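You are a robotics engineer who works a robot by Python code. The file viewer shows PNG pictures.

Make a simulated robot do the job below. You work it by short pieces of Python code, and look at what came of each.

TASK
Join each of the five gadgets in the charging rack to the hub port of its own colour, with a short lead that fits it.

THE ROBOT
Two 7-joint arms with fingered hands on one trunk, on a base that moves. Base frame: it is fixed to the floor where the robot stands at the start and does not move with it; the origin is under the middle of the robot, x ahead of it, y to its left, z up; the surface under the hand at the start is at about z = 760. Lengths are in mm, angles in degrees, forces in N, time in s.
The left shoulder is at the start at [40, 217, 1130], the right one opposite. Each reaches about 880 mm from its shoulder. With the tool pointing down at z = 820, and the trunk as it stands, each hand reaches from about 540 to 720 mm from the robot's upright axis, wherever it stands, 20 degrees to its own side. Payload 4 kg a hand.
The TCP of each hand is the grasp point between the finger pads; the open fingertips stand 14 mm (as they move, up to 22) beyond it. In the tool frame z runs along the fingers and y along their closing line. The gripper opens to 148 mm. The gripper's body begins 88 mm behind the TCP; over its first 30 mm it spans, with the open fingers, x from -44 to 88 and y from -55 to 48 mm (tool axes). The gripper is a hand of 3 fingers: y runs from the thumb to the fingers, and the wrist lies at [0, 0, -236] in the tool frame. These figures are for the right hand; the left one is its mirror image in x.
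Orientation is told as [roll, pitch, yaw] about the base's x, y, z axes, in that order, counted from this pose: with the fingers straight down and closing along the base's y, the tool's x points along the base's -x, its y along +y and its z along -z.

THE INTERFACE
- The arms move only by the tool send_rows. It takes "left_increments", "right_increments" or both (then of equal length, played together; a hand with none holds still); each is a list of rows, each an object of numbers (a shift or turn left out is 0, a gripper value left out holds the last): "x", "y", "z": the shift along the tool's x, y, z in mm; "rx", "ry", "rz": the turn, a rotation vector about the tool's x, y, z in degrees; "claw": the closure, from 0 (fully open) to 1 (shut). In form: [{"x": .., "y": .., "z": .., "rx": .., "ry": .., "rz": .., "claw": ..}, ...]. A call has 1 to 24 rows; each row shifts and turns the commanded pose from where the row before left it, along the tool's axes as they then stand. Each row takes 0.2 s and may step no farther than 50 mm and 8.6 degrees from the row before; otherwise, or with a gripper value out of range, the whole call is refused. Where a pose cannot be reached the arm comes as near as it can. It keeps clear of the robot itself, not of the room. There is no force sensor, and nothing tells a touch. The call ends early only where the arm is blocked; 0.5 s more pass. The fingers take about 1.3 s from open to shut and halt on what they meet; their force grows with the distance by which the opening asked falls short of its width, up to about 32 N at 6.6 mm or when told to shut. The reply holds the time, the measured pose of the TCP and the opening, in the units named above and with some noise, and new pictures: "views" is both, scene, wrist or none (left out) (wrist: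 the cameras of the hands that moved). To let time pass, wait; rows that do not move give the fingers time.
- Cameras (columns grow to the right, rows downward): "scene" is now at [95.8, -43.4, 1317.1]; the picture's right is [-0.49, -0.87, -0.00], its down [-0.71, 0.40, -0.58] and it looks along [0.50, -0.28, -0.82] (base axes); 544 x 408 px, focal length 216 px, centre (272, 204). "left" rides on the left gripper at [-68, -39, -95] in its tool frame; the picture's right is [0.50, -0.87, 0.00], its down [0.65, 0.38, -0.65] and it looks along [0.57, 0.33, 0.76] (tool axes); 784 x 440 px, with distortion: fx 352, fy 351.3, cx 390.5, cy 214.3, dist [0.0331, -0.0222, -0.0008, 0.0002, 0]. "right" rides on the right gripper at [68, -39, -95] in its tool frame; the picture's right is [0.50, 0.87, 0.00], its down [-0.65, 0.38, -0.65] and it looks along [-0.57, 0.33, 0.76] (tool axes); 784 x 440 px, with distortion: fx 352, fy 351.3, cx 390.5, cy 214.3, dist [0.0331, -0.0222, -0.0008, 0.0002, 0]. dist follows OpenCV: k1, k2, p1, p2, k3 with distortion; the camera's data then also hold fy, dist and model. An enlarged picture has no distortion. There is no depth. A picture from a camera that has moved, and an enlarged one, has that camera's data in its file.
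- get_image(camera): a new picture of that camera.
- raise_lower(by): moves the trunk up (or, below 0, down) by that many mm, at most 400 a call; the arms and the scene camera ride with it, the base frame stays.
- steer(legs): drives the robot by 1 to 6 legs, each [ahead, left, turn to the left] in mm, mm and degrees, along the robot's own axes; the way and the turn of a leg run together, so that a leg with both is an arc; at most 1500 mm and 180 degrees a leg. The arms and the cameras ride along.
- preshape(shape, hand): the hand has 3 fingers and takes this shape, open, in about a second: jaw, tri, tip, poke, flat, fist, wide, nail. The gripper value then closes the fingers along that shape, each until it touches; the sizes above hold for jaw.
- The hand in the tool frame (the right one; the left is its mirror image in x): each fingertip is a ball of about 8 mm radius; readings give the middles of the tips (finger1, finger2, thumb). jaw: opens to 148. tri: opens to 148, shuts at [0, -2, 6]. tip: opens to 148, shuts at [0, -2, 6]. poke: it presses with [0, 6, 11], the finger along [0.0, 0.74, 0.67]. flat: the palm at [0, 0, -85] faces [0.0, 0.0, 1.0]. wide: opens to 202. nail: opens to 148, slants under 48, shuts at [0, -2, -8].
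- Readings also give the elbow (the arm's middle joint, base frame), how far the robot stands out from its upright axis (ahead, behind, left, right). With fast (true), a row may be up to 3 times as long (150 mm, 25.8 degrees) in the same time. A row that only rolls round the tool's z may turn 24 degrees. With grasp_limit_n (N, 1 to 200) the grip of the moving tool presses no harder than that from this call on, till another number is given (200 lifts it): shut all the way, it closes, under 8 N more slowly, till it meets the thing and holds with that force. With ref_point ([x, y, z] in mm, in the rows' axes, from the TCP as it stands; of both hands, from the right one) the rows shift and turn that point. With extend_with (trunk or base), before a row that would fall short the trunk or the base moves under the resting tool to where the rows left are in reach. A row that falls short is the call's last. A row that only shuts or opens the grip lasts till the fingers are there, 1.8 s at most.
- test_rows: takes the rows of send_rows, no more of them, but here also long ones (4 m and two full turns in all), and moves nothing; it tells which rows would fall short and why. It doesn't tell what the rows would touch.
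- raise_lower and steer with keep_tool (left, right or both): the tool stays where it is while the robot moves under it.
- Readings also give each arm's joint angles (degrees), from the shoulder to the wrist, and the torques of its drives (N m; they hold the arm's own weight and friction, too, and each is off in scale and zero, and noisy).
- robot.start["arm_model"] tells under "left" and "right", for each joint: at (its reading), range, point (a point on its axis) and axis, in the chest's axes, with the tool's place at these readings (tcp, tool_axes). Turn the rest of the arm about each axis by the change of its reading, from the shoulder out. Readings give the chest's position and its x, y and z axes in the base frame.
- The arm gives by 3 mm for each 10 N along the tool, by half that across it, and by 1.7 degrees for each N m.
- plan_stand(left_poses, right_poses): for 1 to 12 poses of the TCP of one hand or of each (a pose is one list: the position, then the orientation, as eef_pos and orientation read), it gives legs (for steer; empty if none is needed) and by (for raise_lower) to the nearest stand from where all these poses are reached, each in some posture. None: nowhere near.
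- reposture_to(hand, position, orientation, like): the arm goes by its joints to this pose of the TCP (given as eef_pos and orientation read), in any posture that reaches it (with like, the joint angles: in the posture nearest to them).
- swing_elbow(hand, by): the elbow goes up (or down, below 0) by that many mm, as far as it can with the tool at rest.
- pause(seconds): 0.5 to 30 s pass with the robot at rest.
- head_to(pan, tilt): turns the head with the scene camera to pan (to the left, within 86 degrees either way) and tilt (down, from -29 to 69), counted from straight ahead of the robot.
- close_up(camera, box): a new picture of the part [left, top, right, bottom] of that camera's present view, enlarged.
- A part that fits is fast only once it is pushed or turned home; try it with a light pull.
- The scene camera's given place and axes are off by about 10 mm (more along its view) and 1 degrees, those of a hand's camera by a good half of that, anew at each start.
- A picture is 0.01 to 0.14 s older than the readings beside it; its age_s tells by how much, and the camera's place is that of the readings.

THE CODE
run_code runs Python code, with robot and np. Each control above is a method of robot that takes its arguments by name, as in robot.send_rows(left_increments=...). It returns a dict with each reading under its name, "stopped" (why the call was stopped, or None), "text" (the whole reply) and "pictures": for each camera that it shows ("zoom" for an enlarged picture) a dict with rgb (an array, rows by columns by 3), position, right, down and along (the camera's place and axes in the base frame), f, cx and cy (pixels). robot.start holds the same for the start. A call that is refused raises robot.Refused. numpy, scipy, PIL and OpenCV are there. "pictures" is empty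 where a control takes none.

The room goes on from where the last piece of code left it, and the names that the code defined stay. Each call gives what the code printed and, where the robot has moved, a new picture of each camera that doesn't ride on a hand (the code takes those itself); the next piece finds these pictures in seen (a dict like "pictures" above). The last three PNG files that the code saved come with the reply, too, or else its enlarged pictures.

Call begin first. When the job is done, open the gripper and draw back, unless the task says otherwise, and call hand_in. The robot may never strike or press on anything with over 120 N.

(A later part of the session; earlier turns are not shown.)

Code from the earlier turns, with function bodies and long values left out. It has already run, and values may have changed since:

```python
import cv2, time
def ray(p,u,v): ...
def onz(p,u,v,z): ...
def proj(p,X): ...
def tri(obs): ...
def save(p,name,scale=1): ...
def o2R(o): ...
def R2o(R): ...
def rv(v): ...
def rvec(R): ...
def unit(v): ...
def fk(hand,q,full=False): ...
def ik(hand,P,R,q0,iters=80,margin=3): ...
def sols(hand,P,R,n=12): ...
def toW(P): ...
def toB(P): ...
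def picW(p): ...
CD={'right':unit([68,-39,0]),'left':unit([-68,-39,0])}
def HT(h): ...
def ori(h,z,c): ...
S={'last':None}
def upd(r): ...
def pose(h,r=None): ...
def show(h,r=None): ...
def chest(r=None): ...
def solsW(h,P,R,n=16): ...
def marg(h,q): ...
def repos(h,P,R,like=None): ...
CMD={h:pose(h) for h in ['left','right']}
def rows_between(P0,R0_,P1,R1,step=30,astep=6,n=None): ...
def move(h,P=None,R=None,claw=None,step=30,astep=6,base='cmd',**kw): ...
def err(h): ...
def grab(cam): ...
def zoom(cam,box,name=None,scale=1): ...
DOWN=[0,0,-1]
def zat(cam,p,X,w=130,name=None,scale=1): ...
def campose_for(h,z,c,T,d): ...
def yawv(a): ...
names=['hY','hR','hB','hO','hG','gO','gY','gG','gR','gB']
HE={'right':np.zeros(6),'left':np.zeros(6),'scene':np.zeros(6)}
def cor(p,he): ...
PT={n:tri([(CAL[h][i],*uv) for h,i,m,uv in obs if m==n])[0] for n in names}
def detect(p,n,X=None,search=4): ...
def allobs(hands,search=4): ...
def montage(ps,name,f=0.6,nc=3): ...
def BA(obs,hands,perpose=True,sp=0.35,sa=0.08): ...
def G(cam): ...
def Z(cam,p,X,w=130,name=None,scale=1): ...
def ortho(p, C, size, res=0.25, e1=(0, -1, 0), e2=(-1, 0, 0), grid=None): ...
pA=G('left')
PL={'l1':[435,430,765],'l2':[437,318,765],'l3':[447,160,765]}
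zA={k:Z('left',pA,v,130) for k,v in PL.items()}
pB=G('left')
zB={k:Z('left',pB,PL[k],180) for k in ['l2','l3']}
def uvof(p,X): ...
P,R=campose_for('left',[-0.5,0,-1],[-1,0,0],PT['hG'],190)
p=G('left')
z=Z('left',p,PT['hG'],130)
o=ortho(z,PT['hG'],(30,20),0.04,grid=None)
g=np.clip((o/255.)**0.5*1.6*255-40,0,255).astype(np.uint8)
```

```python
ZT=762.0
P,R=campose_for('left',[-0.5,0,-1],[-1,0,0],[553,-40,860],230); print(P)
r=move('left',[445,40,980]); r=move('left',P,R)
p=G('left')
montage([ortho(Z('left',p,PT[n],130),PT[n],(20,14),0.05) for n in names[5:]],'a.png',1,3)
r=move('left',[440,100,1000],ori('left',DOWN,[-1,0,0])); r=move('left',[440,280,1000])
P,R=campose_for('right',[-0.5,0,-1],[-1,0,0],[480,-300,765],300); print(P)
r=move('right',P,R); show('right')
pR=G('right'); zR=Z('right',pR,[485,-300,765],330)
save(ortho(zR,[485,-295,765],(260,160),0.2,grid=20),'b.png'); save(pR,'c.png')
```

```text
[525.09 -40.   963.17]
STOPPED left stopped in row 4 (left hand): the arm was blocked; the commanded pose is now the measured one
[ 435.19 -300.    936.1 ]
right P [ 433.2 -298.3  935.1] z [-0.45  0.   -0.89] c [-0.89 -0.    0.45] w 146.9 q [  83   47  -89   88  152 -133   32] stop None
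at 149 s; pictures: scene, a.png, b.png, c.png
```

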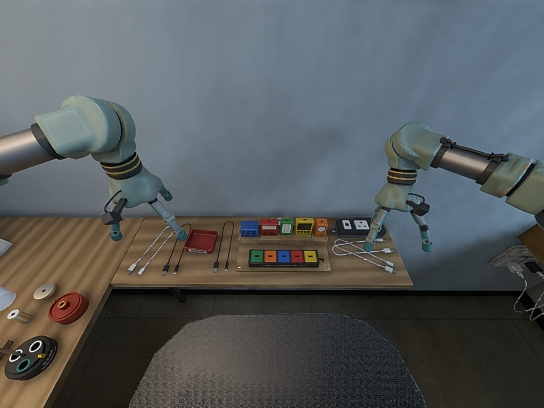

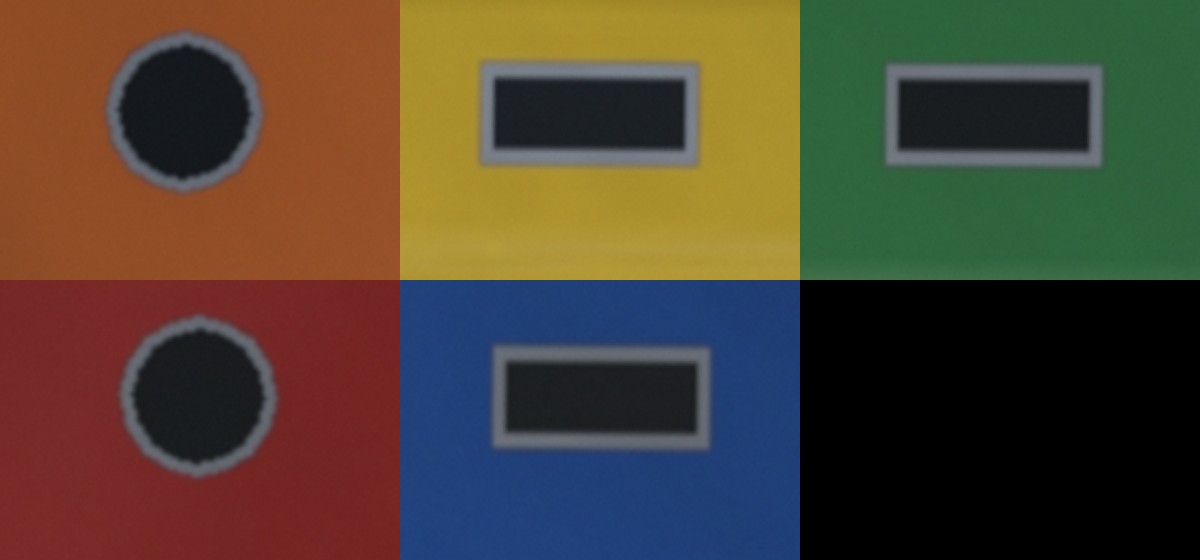

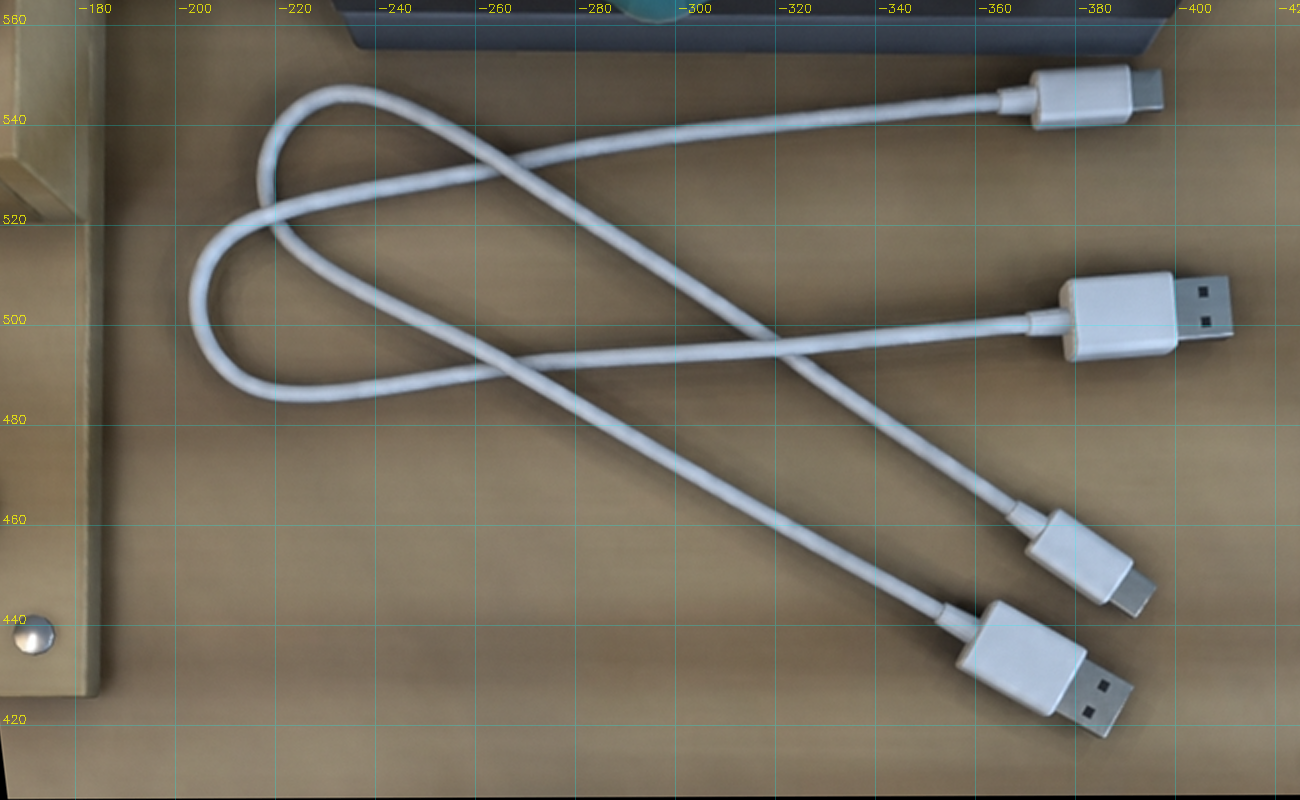

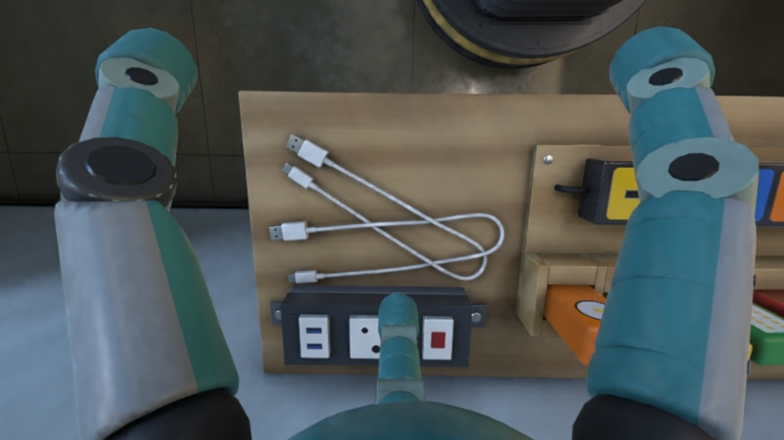

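```python
print(tri([(pA,390,363),(pB,390,327)]))
print('back edge',onz(pA,300,362,ZT),onz(pR,400,375,ZT),'right end',onz(pR,240,92,ZT),onz(pR,264,373,ZT))
r=move('right',[440,-250,1000],ori('right',DOWN,[-1,0,0]))
ims=[]
for sh,w in [('jaw',13),('jaw',35),('nail',20)]:
    if S['last']['right_shape']!=sh: upd(robot.preshape(shape=sh,hand='right'))
    r=move('right',claw=1-w/148); r=upd(robot.pause(seconds=1.0)); print(r['right_gripper_width'],r['right_fingertips'])
    p=G('right'); P,R=pose('right')
    # plane of finger1 (azimuth 30), shifted 8 mm toward the camera
    e=R@unit([0.866,0.5,0]); n=R@unit([0.5,-0.866,0]); C=P+e*35-R[:,2]*35+n*8
    im=ortho(p,C,(90,120),0.2,e1=e,e2=R[:,2])
    for g in range(-10,81,10): x=int((g-35+45)/0.2); cv2.line(im,(x,0),(x,600),(0,200,200),1); cv2.putText(im,str(g),(x+2,12),0,0.4,(255,255,0),1)
    for g in range(-90,21,10): y=int((g+35+60)/0.2); cv2.line(im,(0,y),(450,y),(0,200,200),1); cv2.putText(im,str(g),(2,y-2),0,0.4,(255,255,0),1)
    ims.append(im)
    z=zoom('right',[300,110,500,280],'b.png' if sh=='jaw' else 'c.png')
    print(err('right'))
save(np.hstack(ims),'a.png')
```

```text
(array([662.25, 270.37, 760.42]), [28.74, 28.74])
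back edge [659.42 206.7  762.  ] [ 652.74 -293.55  762.  ] right end [ 384.82 -426.36  762.  ] [ 651.24 -429.24  762.  ]
12.3 [[11.3, 6.7, 5.8], [-12.4, 7.2, 5.3], [0.1, -15.2, 5.8]]
(array([-1.6,  2.6, -0.1]), array([0.14, 0.04, 0.14]))
35.2 [[22.2, 13.2, 6.3], [-21.7, 13.0, 6.1], [0.3, -24.9, 5.6]]
(array([-1.6,  2.6, -0.1]), array([0.14, 0.04, 0.14]))
19.8 [[15.9, 9.3, -7.7], [-16.1, 7.8, -8.6], [-0.1, -18.8, -7.7]]
(array([-1.6,  2.6, -0.1]), array([0.14, 0.04, 0.14]))
at 161 s; pictures: scene, b.png, c.png, a.png
```

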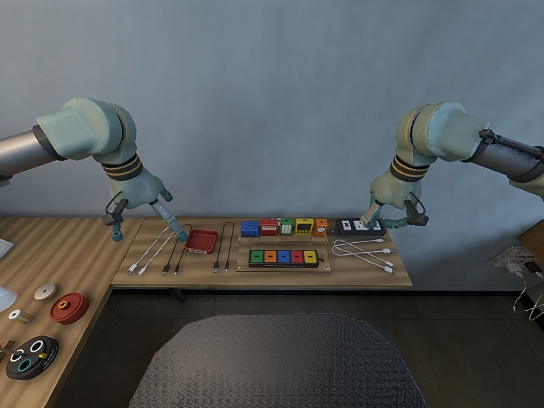

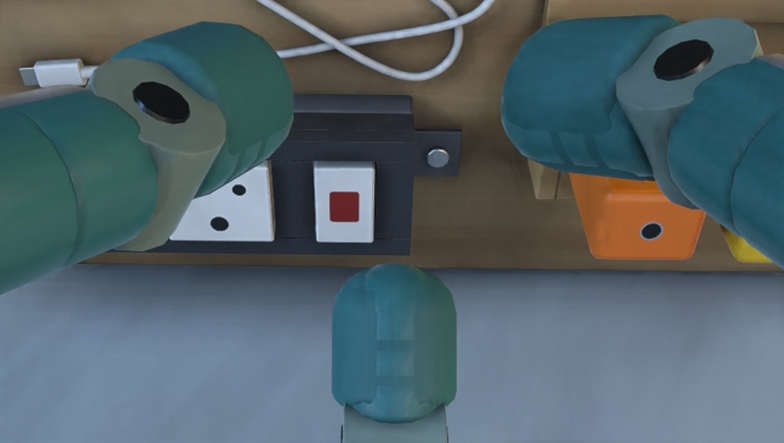

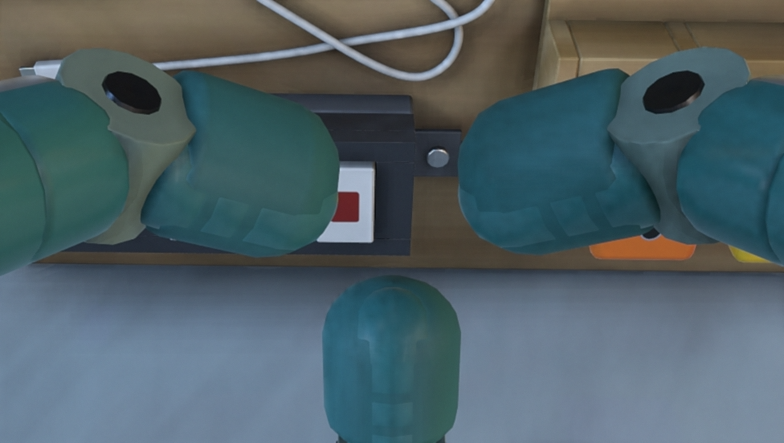

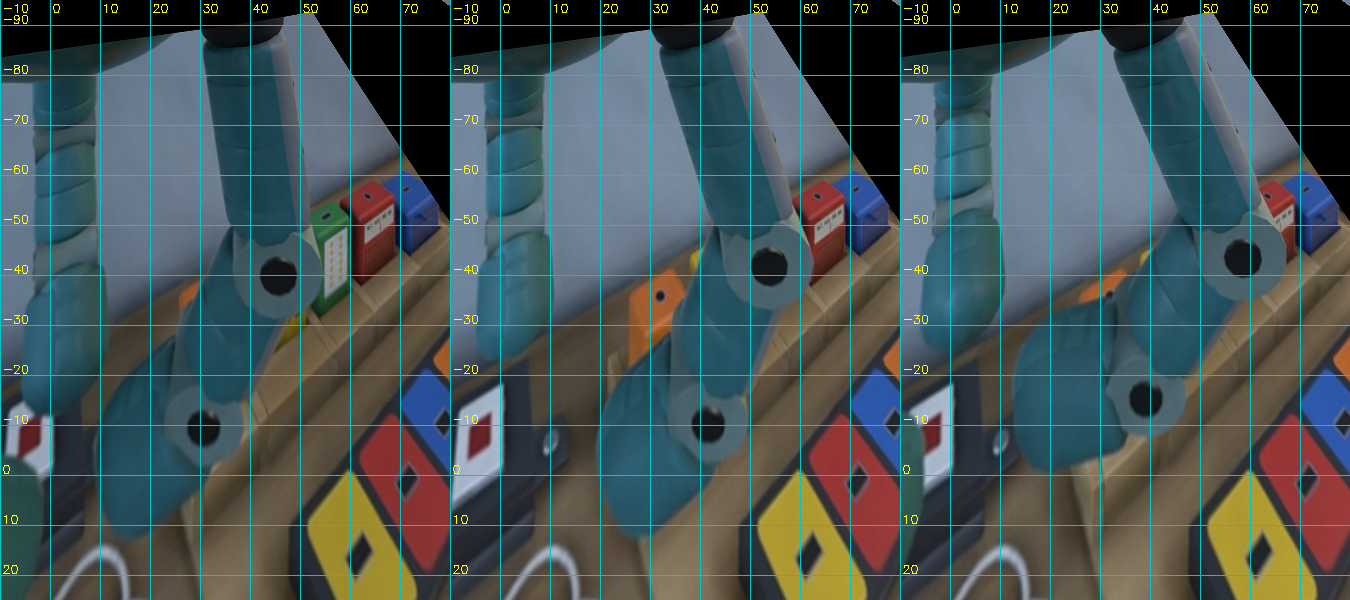

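```python
def hand_spheres(h,P,R,w=None,shape=None):
    w=S['last'][h+'_gripper_width'] if w is None else w; shape=shape or S['last'][h+'_shape']
    r=w/2+8; out=[]
    if shape=='nail' and w<60: fp=[(r,-8,8),(r+20.7,-15.5,9),(r*0.75+45,-43,10),(r*0.4+42,-66,9)]
    else:
        k=max(0,1-w/148)
        fp=[(r,6,8),(r+17*k,-9.5,9),(45.5+(r-13.5)*0.42,-41,10),(42+(r-13.5)*0.2,-65,9)]
    for az in (30,150,270):
        for rr,z,rad in fp: out.append((rr*np.cos(np.radians(az)),rr*np.sin(np.radians(az)),z,rad))
    out+=[(0,0,-112,48),(0,0,-160,38),(0,0,-200,42),(0,0,-240,52)]
    c=CD[h]*78.4; out+=[(c[0]*1.08,c[1]*1.08,-103,24)]
    out=np.array(out); return np.array(P)+out[:,:3]@R.T,out[:,3]
BOX={'shelf':([386,-428,730],[665,490,762]),'bench':([-600,490,700],[660,1100,762]),'plate':([426,-185,762],[600,112,768]),'hub':([440,-143,762],[487,75,798]),
 'rack':([520,-185,762],[590,112,800]),'gB':([533,48,762],[577,107,840]),'gR':([539,-15,762],[569,38,860]),'gG':([542,-63,762],[564,-27,866.5]),'gY':([543,-131,762],[562,-75,870.5]),'gO':([536,-177,762],[568,-141,862.5]),
 'tray':([495,183,762],[590,290,790]),'strip':([553,-400,762],[622,-235,812])}
def clearance(h,P,R,w=None,shape=None,skip=()):
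    C,rad=hand_spheres(h,P,R,w,shape); res={'wall':float((656+0.0098*C[:,1]-C[:,0]-rad).min())}
    for k,(lo,hi) in BOX.items():
        if k in skip: continue
        d=np.linalg.norm(np.maximum(0,np.maximum(np.array(lo)-C,C-np.array(hi))),axis=1)-rad; res[k]=float(d.min())
    o='left' if h=='right' else 'right'
    if 'other' not in skip:
        C2,r2=hand_spheres(o,*CMD[o]); res['other']=float((np.linalg.norm(C[:,None]-C2[None],axis=2)-rad[:,None]-r2[None]).min())
    return res
def path_clear(h,P,R,w=None,skip=(),start=None):
    P0,R0_=start or CMD[h]; wv=rvec(R0_.T@R); n=int(max(2,np.linalg.norm(P-P0)/10,np.linalg.norm(wv)/3)); m={}
    for t in np.linspace(0,1,n+1)[1:]:
        for k,v in clearance(h,P0+(P-P0)*t,R0_@rv(wv*t),w,None,skip).items(): m[k]=min(m.get(k,1e9),v)
    return m
_move=move
def move(h,P=None,R=None,claw=None,skip=(),minc=2,rebase=False,**kw):
    if rebase: CMD[h]=pose(h)
    P=CMD[h][0] if P is None else np.array(P,float); R=CMD[h][1] if R is None else R
    w=None if claw is None else max(148*(1-claw),S['last'][h+'_gripper_width'])
    m=path_clear(h,P,R,w,skip); bad={k:round(v,1) for k,v in m.items() if v<(15 if k=='wall' else minc)}
    if bad: raise RuntimeError(f'clearance {h} {bad}')
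    r=_move(h,P,R,claw,**kw)
    if r['stopped']: raise RuntimeError('stopped: '+r['stopped'])
    return r
def grip(h,w,lim=None):
    kw={} if lim is None else {'grasp_limit_n':lim}
    r=upd(robot.send_rows(**{h+'_increments':[{'claw':float(np.clip(1-w/148,0,1))}]},**kw)); return r
def sync(h):
    # make the tracked command equal to the measured pose and go to the wanted one
    P,R=CMD[h]; CMD[h]=pose(h); return _move(h,P,R)
CMD={h:pose(h) for h in CMD}
upd(robot.preshape(shape='jaw',hand='right'))
upd(robot.preshape(shape='nail',hand='left')); grip('left',36)
Rg=ori('left',DOWN,yawv(150))
r=move('left',[450,176.5,850],Rg); r=move('left',[450,176.5,785]); show('left'); print(err('left'),r['left_fingertips'])
p=G('left'); save(p,'a.png')
save(ortho(Z('left',p,[450,179,768],260),[450,175,769.5],(90,70),0.125,grid=10),'b.png')
```

```text
left P [450.2 175.  785.4] z [ 0.  0. -1.] c [-0.87  0.5   0.  ] w 35.6 q [  57   37  -77  104   96 -107    8] stop None
(array([ 0.2, -1.5,  0.4]), array([ 0.1 , -0.  ,  0.06])) [[-22.2, 12.9, -8.0], [22.2, 13.1, -7.9], [0.2, -26.6, -7.9]]
at 169 s; pictures: scene, a.png, b.png
```

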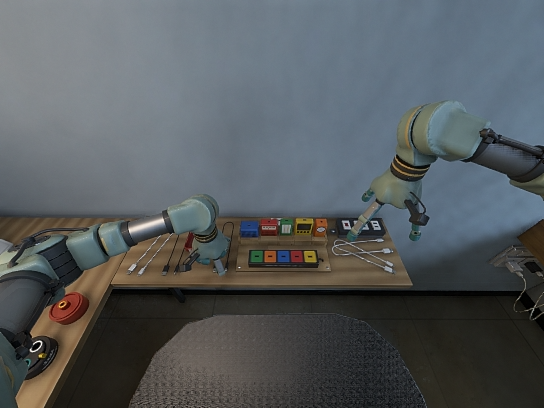

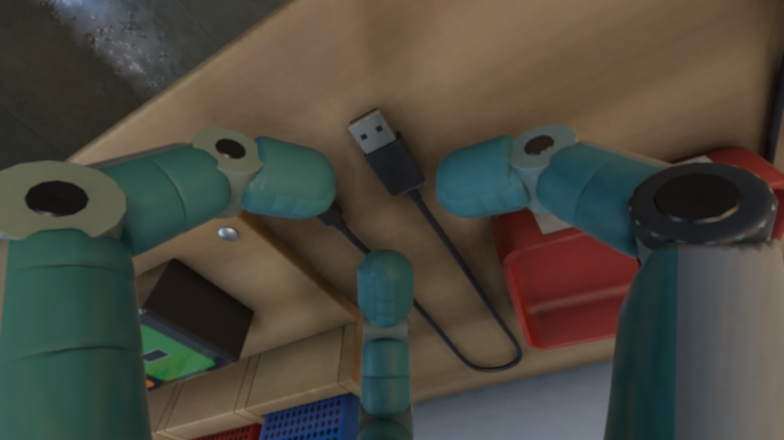

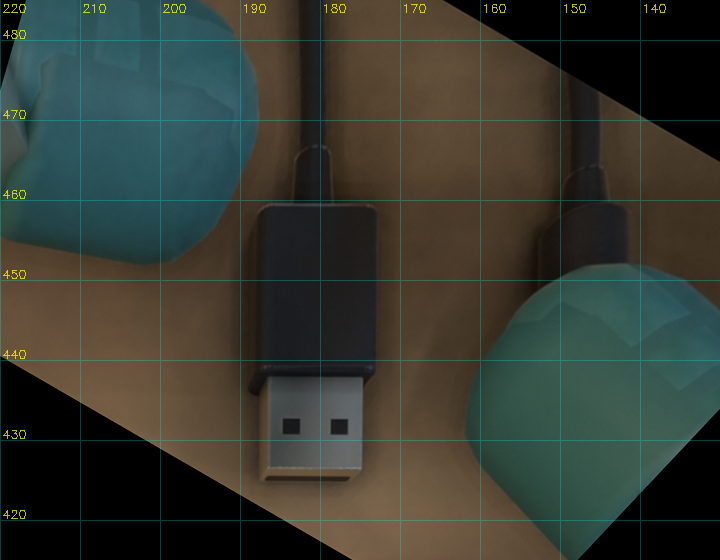

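```python
def wrench_dir(h,r=None):
    r=r or S['last']; q=r[h+'_joint angles']; p,R,pts,axs=fk(h,q,True); c,C=chest(r)
    J=np.cross(axs,p-pts).T/1000  # 3x7, m
    return C@J
def force(h,r0,r1):
    J=wrench_dir(h,r1); dt=np.array(r1[h+'_joint torques'])-np.array(r0[h+'_joint torques'])
    wgt=np.array([1,1,1,1,3,3,3.])
    return -np.linalg.lstsq((J*wgt).T,dt*wgt,rcond=None)[0]  # force on the hand
r0=move('left',[449.3,178,770],skip=('shelf',)); 
for z in [766,764,763,762,761,760]:
    r=move('left',[449.3,178,z],skip=('shelf',)); print(z,pose('left')[0].round(1),force('left',r0,r).round(1),r['left_joint torques'],r['left_fingertips'])
    if pose('left')[0][2]-z>1.6: break
p=G('left'); save(p,'a.png')
```

```text
766 [448.8 178.8 766.3] [ 0.3  0.1 -0.2] [15.35, 0.73, 5.49, 2.11, 0.1, -0.21, -0.17] [[-22.2, 12.9, -8.0], [22.2, 13.1, -7.9], [0.2, -26.6, -7.9]]
764 [448.8 178.5 763.8] [-0.1  0.2  0.6] [15.3, 0.77, 5.35, 1.82, 0.04, -0.18, -0.19] [[-22.2, 12.9, -8.0], [22.2, 13.1, -7.9], [0.2, -26.6, -7.9]]
763 [448.6 179.1 762.3] [ 1.  -0.6 -3.2] [16.31, 1.19, 5.88, 2.68, 0.13, -0.31, -0.12] [[-22.2, 12.9, -8.0], [22.2, 13.1, -7.9], [0.2, -26.6, -7.9]]
762 [448.6 179.  762.5] [ 0.3  0.1 -0.3] [15.61, 0.97, 5.18, 2.32, 0.06, -0.14, -0.24] [[-22.2, 12.9, -8.0], [22.2, 13.1, -7.9], [0.2, -26.6, -7.9]]
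761 [447.9 179.3 762.3] [-0.1  0.2  0.3] [15.3, 0.95, 5.6, 2.0, 0.03, -0.13, -0.23] [[-22.2, 12.9, -8.0], [22.2, 13.1, -7.9], [0.2, -26.6, -7.9]]
760 [448.5 178.2 760. ] [0.1 0.5 1.2] [14.99, 0.53, 4.91, 2.11, 0.09, -0.14, -0.24] [[-22.2, 12.9, -8.0], [22.2, 13.1, -7.9], [0.2, -26.6, -7.9]]
at 173 s; pictures: scene, a.png
```

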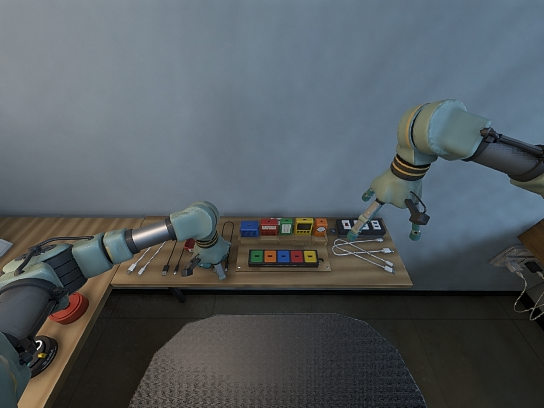

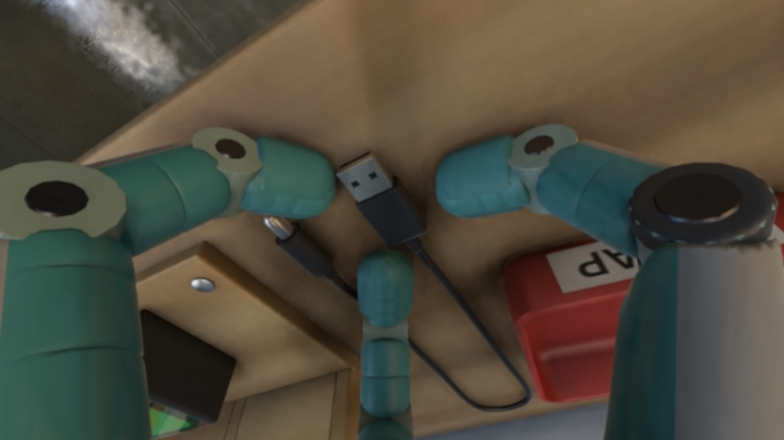

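```python
for z in [759,758,757,756]:
    r=move('left',[449.3,178,z],skip=('shelf',)); F=force('left',r0,r); print(z,pose('left')[0].round(1),F.round(1),r['left_joint torques'],r['left_fingertips'])
    if F[2]>3.5: break
for i in range(4):
    r=upd(robot.pause(seconds=0.5)); print(pose('left')[0].round(1),force('left',r0,r).round(1))
p=G('left'); save(p,'a.png')
```

```text
759 [448.6 178.2 759.7] [ 0.1 -0.9  2.2] [14.54, 1.88, 4.87, 1.36, -0.03, -0.24, -0.15] [[-22.2, 12.9, -8.0], [22.2, 13.1, -7.9], [0.2, -26.6, -7.9]]
758 [448.6 178.2 759.7] [ 1.2 -1.3  1.8] [14.13, 1.82, 4.69, 1.42, 0.17, -0.4, -0.17] [[-22.2, 12.9, -8.0], [22.2, 13.1, -7.9], [0.2, -26.6, -7.9]]
757 [448.6 178.9 759.1] [ 0.3 -1.   3.2] [14.25, 1.49, 4.12, 1.22, 0.01, -0.4, -0.15] [[-21.6, 13.7, -9.1], [23.3, 12.9, -8.7], [0.2, -26.6, -7.9]]
756 [448.7 179.1 759.3] [-0.3  0.6  6.1] [13.31, 0.45, 3.58, 1.3, 0.04, -0.16, -0.17] [[-21.6, 13.7, -9.1], [22.8, 12.6, -8.4], [0.2, -26.6, -7.9]]
[448.9 178.6 759.6] [-1.1  0.7  8.5]
[449.  178.5 759.6] [ 0.2 -0.1  7.1]
[448.9 178.7 759.5] [-0.1  0.   7. ]
[448.8 178.8 759.4] [-1.2  0.4  8.4]
at 177 s; pictures: scene, a.png
```

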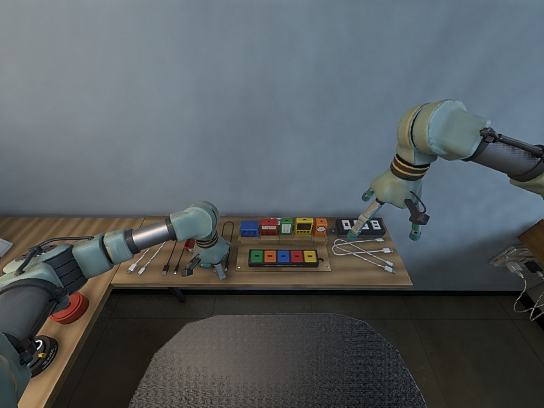

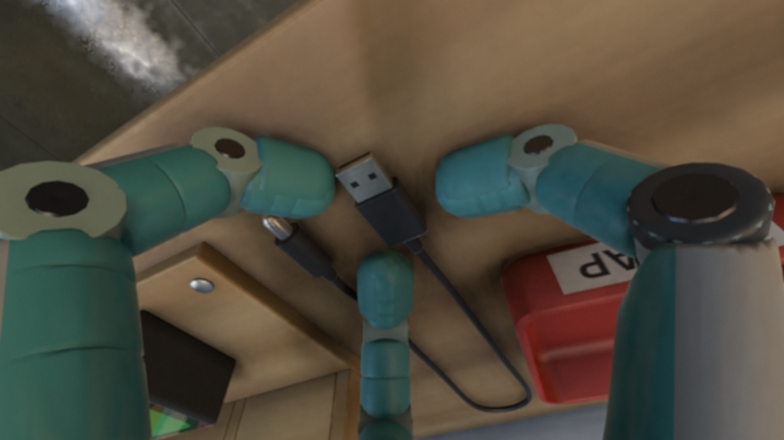

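```python
r=move('left',[449.3,178,758.5],skip=('shelf',))
r=grip('left',0,5); print(r['left_gripper_width'],r['left_fingertips'])
r=upd(robot.pause(seconds=0.5)); print(r['left_gripper_width'],r['left_fingertips'])
p1=G('left'); z1=zoom('left',[290,110,490,280])
r=move('left',[449.3,178,790],skip=('shelf',),step=8); print(r['left_gripper_width'],r['left_fingertips'])
p2=G('left'); z2=zoom('left',[290,110,490,280])
montage([p1,z1,p2,z2],'a.png',1,2)
```

```text
19.7 [[-12.6, 7.8, -9.8], [12.5, 8.7, -9.0], [0.2, -18.9, -8.5]]
18.8 [[-12.8, 8.3, -8.9], [12.5, 8.7, -9.0], [0.2, -18.9, -8.5]]
18.1 [[-13.3, 7.4, -9.0], [12.7, 7.4, -8.8], [0.2, -18.9, -8.5]]
at 181 s; pictures: scene, a.png
```

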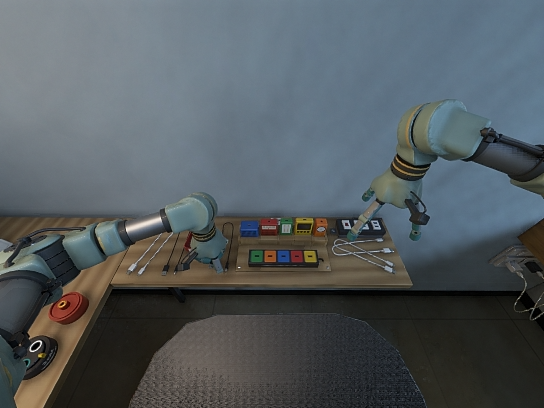

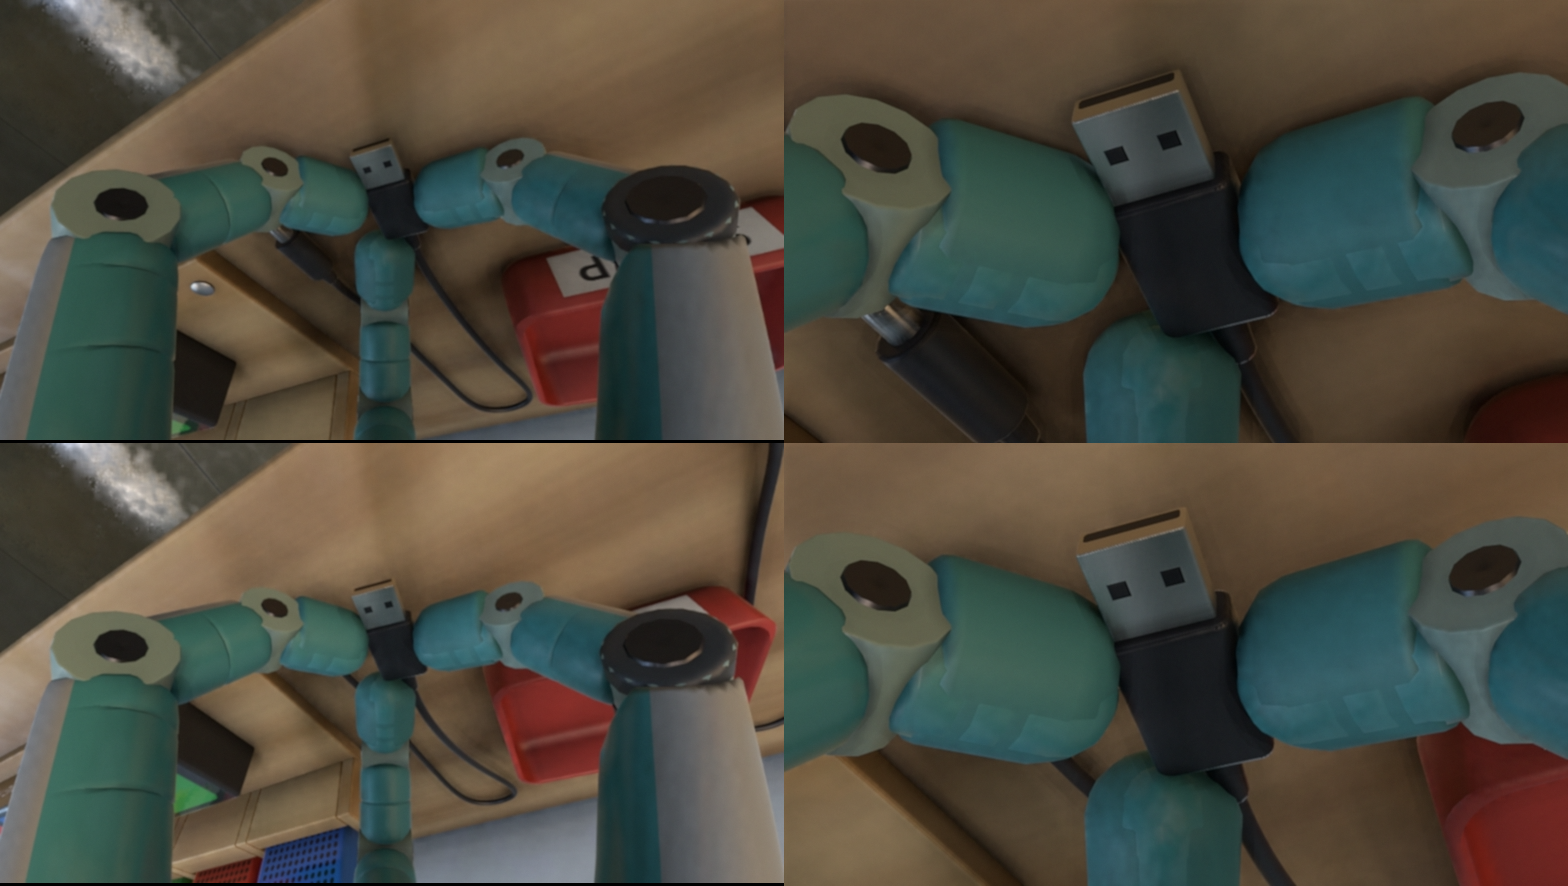

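```python
r=move('left',[455,172,900],step=12); print(r['left_gripper_width'],r['left_fingertips'])
a=zoom('scene',[150,150,330,285]); b=G('left')
r=move('left',[455,165,1020],step=12); print(r['left_gripper_width'],r['left_fingertips']); show('left')
c=zoom('scene',[130,140,330,290]); d=G('left')
montage([a,b,c,d],'a.png',1,2)
```

```text
18.0 [[-13.3, 7.4, -9.0], [12.7, 7.4, -8.8], [0.2, -18.9, -8.5]]
18.0 [[-13.3, 7.4, -9.0], [12.7, 7.4, -8.8], [0.2, -18.9, -8.5]]
left P [ 453.2  166.7 1020. ] z [ 0. -0. -1.] c [-0.87  0.5  -0.  ] w 18.0 q [  90   38  -81  112  135 -122   26] stop None
at 186 s; pictures: scene, a.png
```

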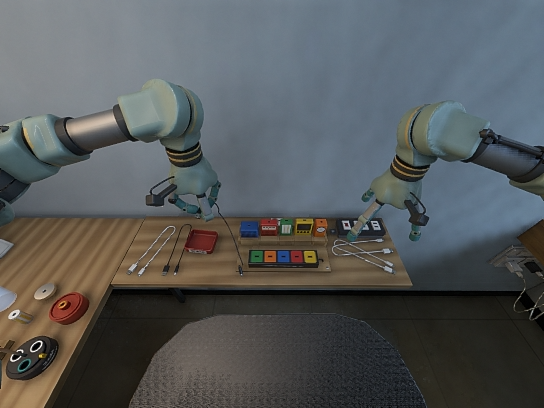

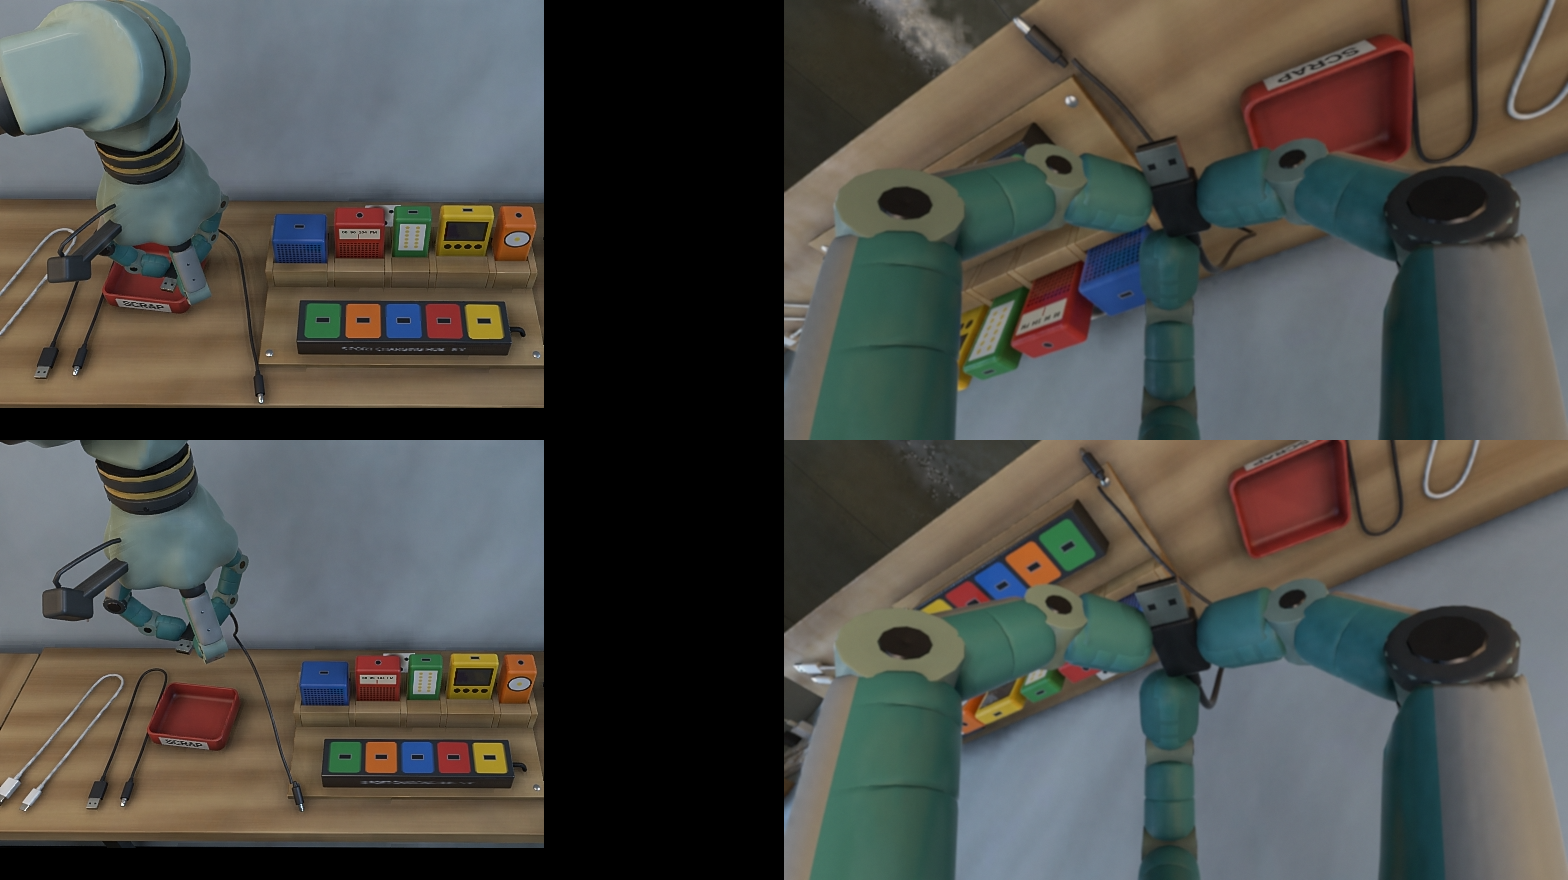

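```python
def track(h,P,R,start=None,q=None):
    # follow a straight path with my own IK; returns end joints, least margin
    P0,R0_=start or CMD[h]; q=np.array(S['last'][h+'_joint angles']) if q is None else q; c,C=chest(); wv=rvec(R0_.T@R); mm=999
    n=int(max(2,np.linalg.norm(np.array(P)-P0)/30,np.linalg.norm(wv)/8))
    for t in np.linspace(0,1,n+1)[1:]:
        q,ok=ik(h,C.T@(P0+(np.array(P)-P0)*t-c),C.T@R0_@rv(wv*t),q)
        if not ok: return q.round(0),'fail at %.2f'%t
        mm=min(mm,marg(h,q))
    return q.round(0),round(mm)
def test(h,P,R,start=None):
    P0,R0_=start or CMD[h]
    return robot.test_rows(**{h+'_increments':rows_between(P0,R0_,np.array(P,float),R,100,20)})['text']
print(track('left',[440,140,1260],CMD['left'][1])); print(test('left',[440,140,1260],CMD['left'][1]))
def oriK(h,z,k,a,b):
    z=unit(z); k=unit(np.array(k,float)-z*np.dot(k,z)); return ori(h,z,a*k+b*np.cross(k,z))
Rh=oriK('left',[0.6,-0.8,0],DOWN,-0.866,0.5)
print(track('left',[440,140,1260],Rh)); print(test('left',[440,140,1260],Rh))
RB=ori('right',[0,0.5,-0.866],[-0.866,-0.433,-0.25])
print(track('right',[450,100,880],RB)); print(test('right',[450,100,880],RB))
Rv=ori('right',[0,0.6,-0.8],[0,-0.8,-0.6])
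r=move('right',[450,-100,930],Rv); show('right')
p=G('right'); save(p,'a.png',1.5)
```

```text
(array([ 126.,   32.,  -95.,   96.,  161., -122.,   18.]), 'fail at 0.88')
left hand would fall short: row 3 (row 3: joint 5 at its end (1 is at the shoulder); short by 38.0 mm and 0.0 degrees; another posture of the arm reaches the last pose; with extend_with the robot looks for a place from which the rows are in reach)
left fingertips at the last pose, as now bent (base frame): [[435.0, -143.0, 1269.0], [461.0, -149.0, 1269.0], [454.0, -121.0, 1269.0]]
(array([ 76.,  73., -61., 141.,  58., -22., 141.]), 3)
every row is in reach
left fingertips at the last pose, as now bent (base frame): [[452.0, -128.0, 1273.0], [453.0, -128.0, 1247.0], [429.0, -139.0, 1260.0]]
(array([ 54.,  12., -63.,  98.,  95., -97.,  11.]), 28)
every row is in reach
right fingertips at the last pose, as now bent (base frame): [[392.0, -130.0, 895.0], [531.0, -161.0, 895.0], [438.0, -250.0, 834.0]]
right P [ 451.1 -101.8  929.3] z [-0.   0.6 -0.8] c [ 0.  -0.8 -0.6] w 147.8 q [  46   39  -42  111  116 -102  -64] stop None
at 193 s; pictures: scene, a.png
```

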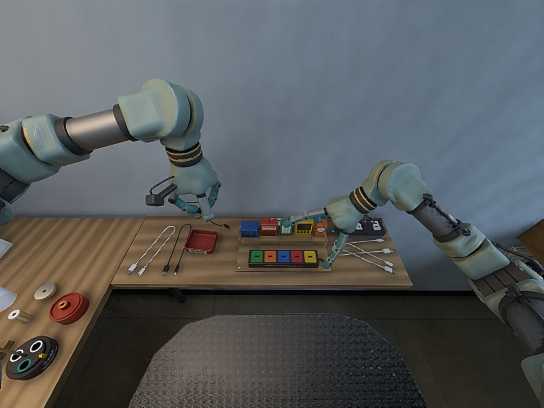

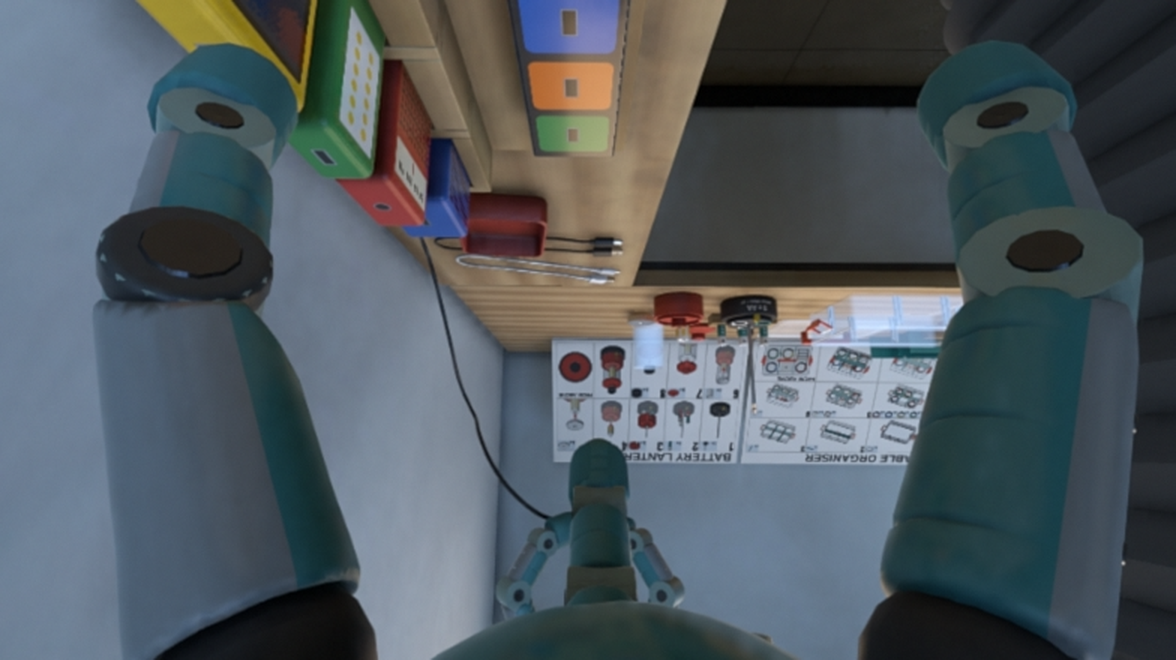

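```python
r=move('left',[440,170,1190],step=12); print(r['left_gripper_width'])
p1=G('right')
print(track('left',[470,140,1260],Rh)); 
r=move('left',[470,140,1260],Rh,step=12,astep=3); show('left')
r=robot.head_to(pan=10,tilt=35)
ps=[G('right')]
for i in range(2):
    robot.pause(seconds=0.7); ps.append(G('right'))
montage([p1]+ps,'a.png',1,2)
save(G('left'),'b.png')
```

```text
18.0
(array([ 126.,   37., -102.,   99.,  161., -112.,   13.]), 'fail at 0.06')
left P [ 466.9  139.8 1256.9] z [ 0.58 -0.82 -0.02] c [-0.43 -0.32  0.85] w 17.9 q [ 85  72 -70 134  71 -17 123] stop None
at 213 s; pictures: scene, a.png, b.png
```

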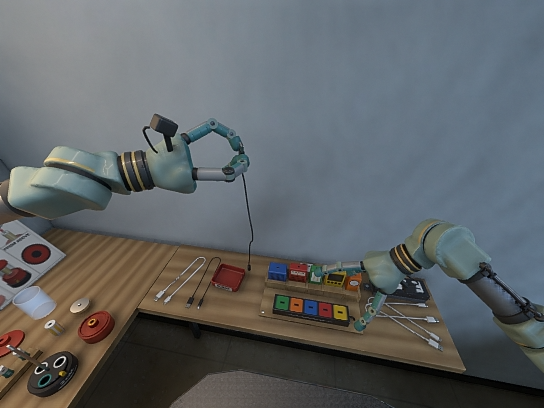

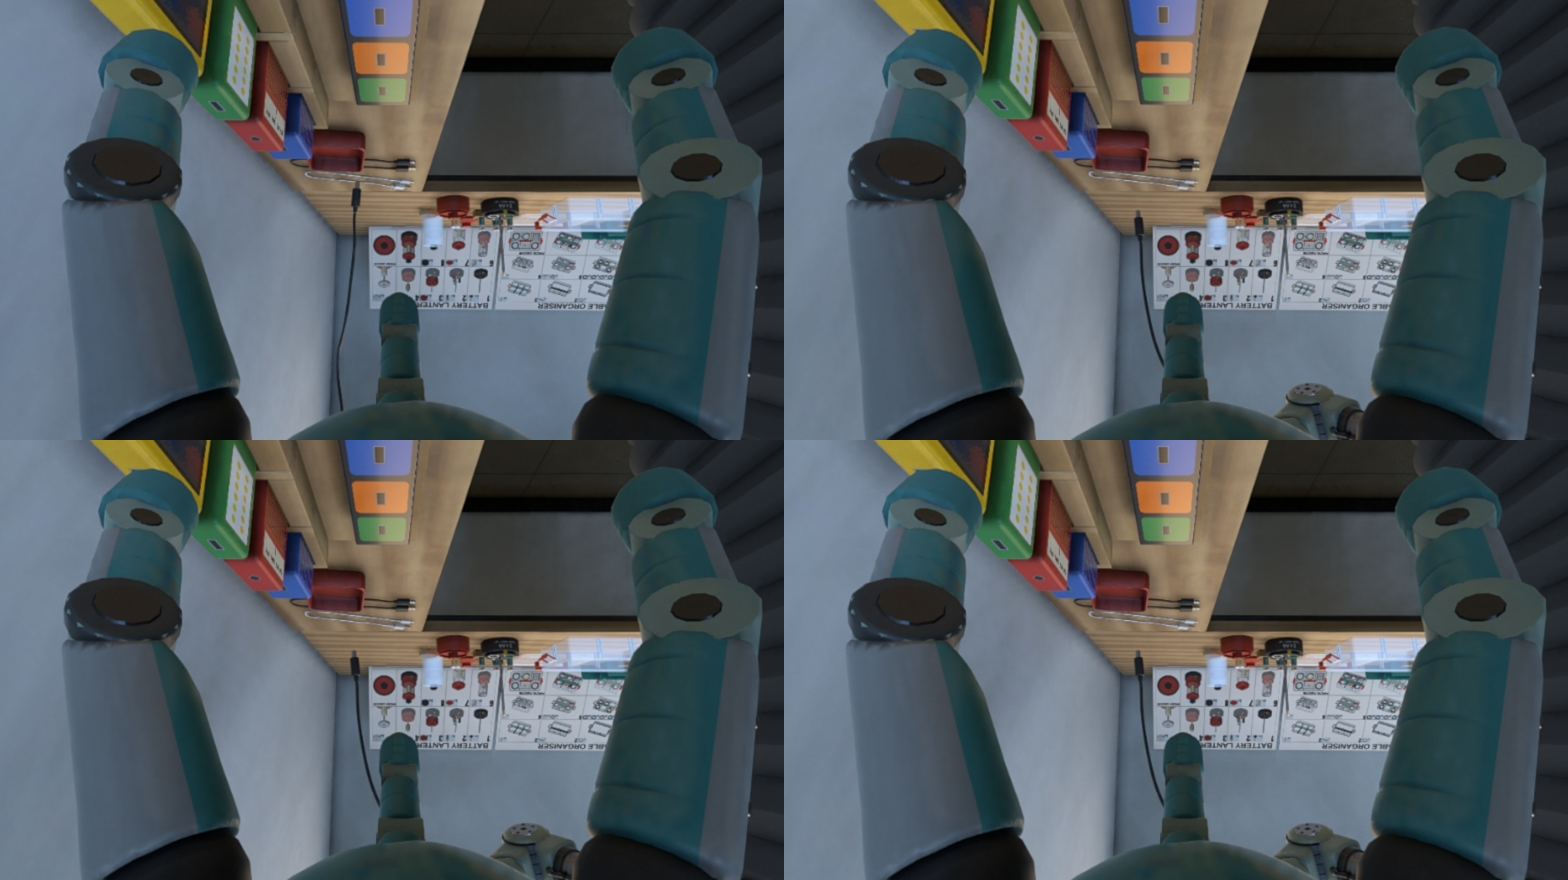

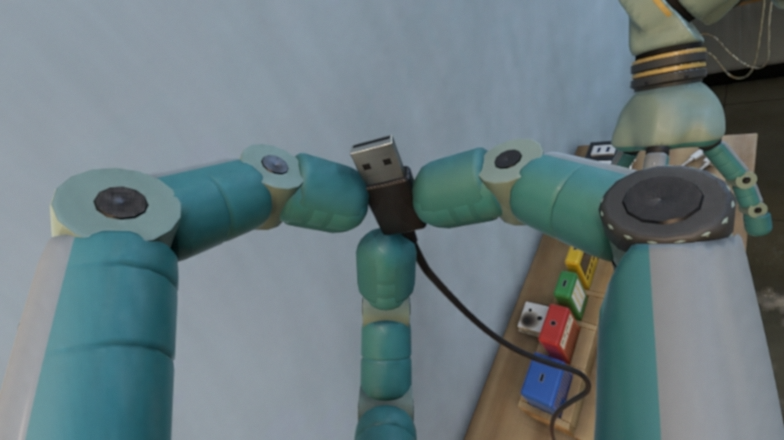

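```python
CMD['left']=pose('left')
Rh=oriK('left',[0.3,-0.95,0],DOWN,-0.866,0.5)
print(track('left',[440,110,1290],Rh))
r=move('left',[440,110,1290],Rh,step=10,astep=3); show('left'); print(err('left'))
grip('right',70)
r=move('right',[440,-30,920],rebase=True); robot.pause(seconds=1); pa=G('right')
r=move('right',[440,10,920],RB); show('right'); print(err('right')); pb=G('right')
montage([pa,pb],'a.png',1.3,1)
```

```text
(array([ 82.,  66., -62., 125., 141., -26.,  64.]), 15)
left P [ 439.9  108.7 1291.9] z [ 0.3  -0.95  0.01] c [-0.48 -0.14  0.86] w 17.6 q [ 78  66 -58 126 140 -27  64] stop None
(array([-0.1, -1.3,  1.9]), array([-0.44, -0.3 , -0.13]))
right P [439.7  10.  920.4] z [-0.01  0.5  -0.87] c [-0.86 -0.44 -0.25] w 70.2 q [  56   26  -60  110  105 -100   13] stop None
(array([-0.3, -0. ,  0.4]), array([-0.1 ,  0.18,  0.26]))
at 222 s; pictures: scene, a.png
```

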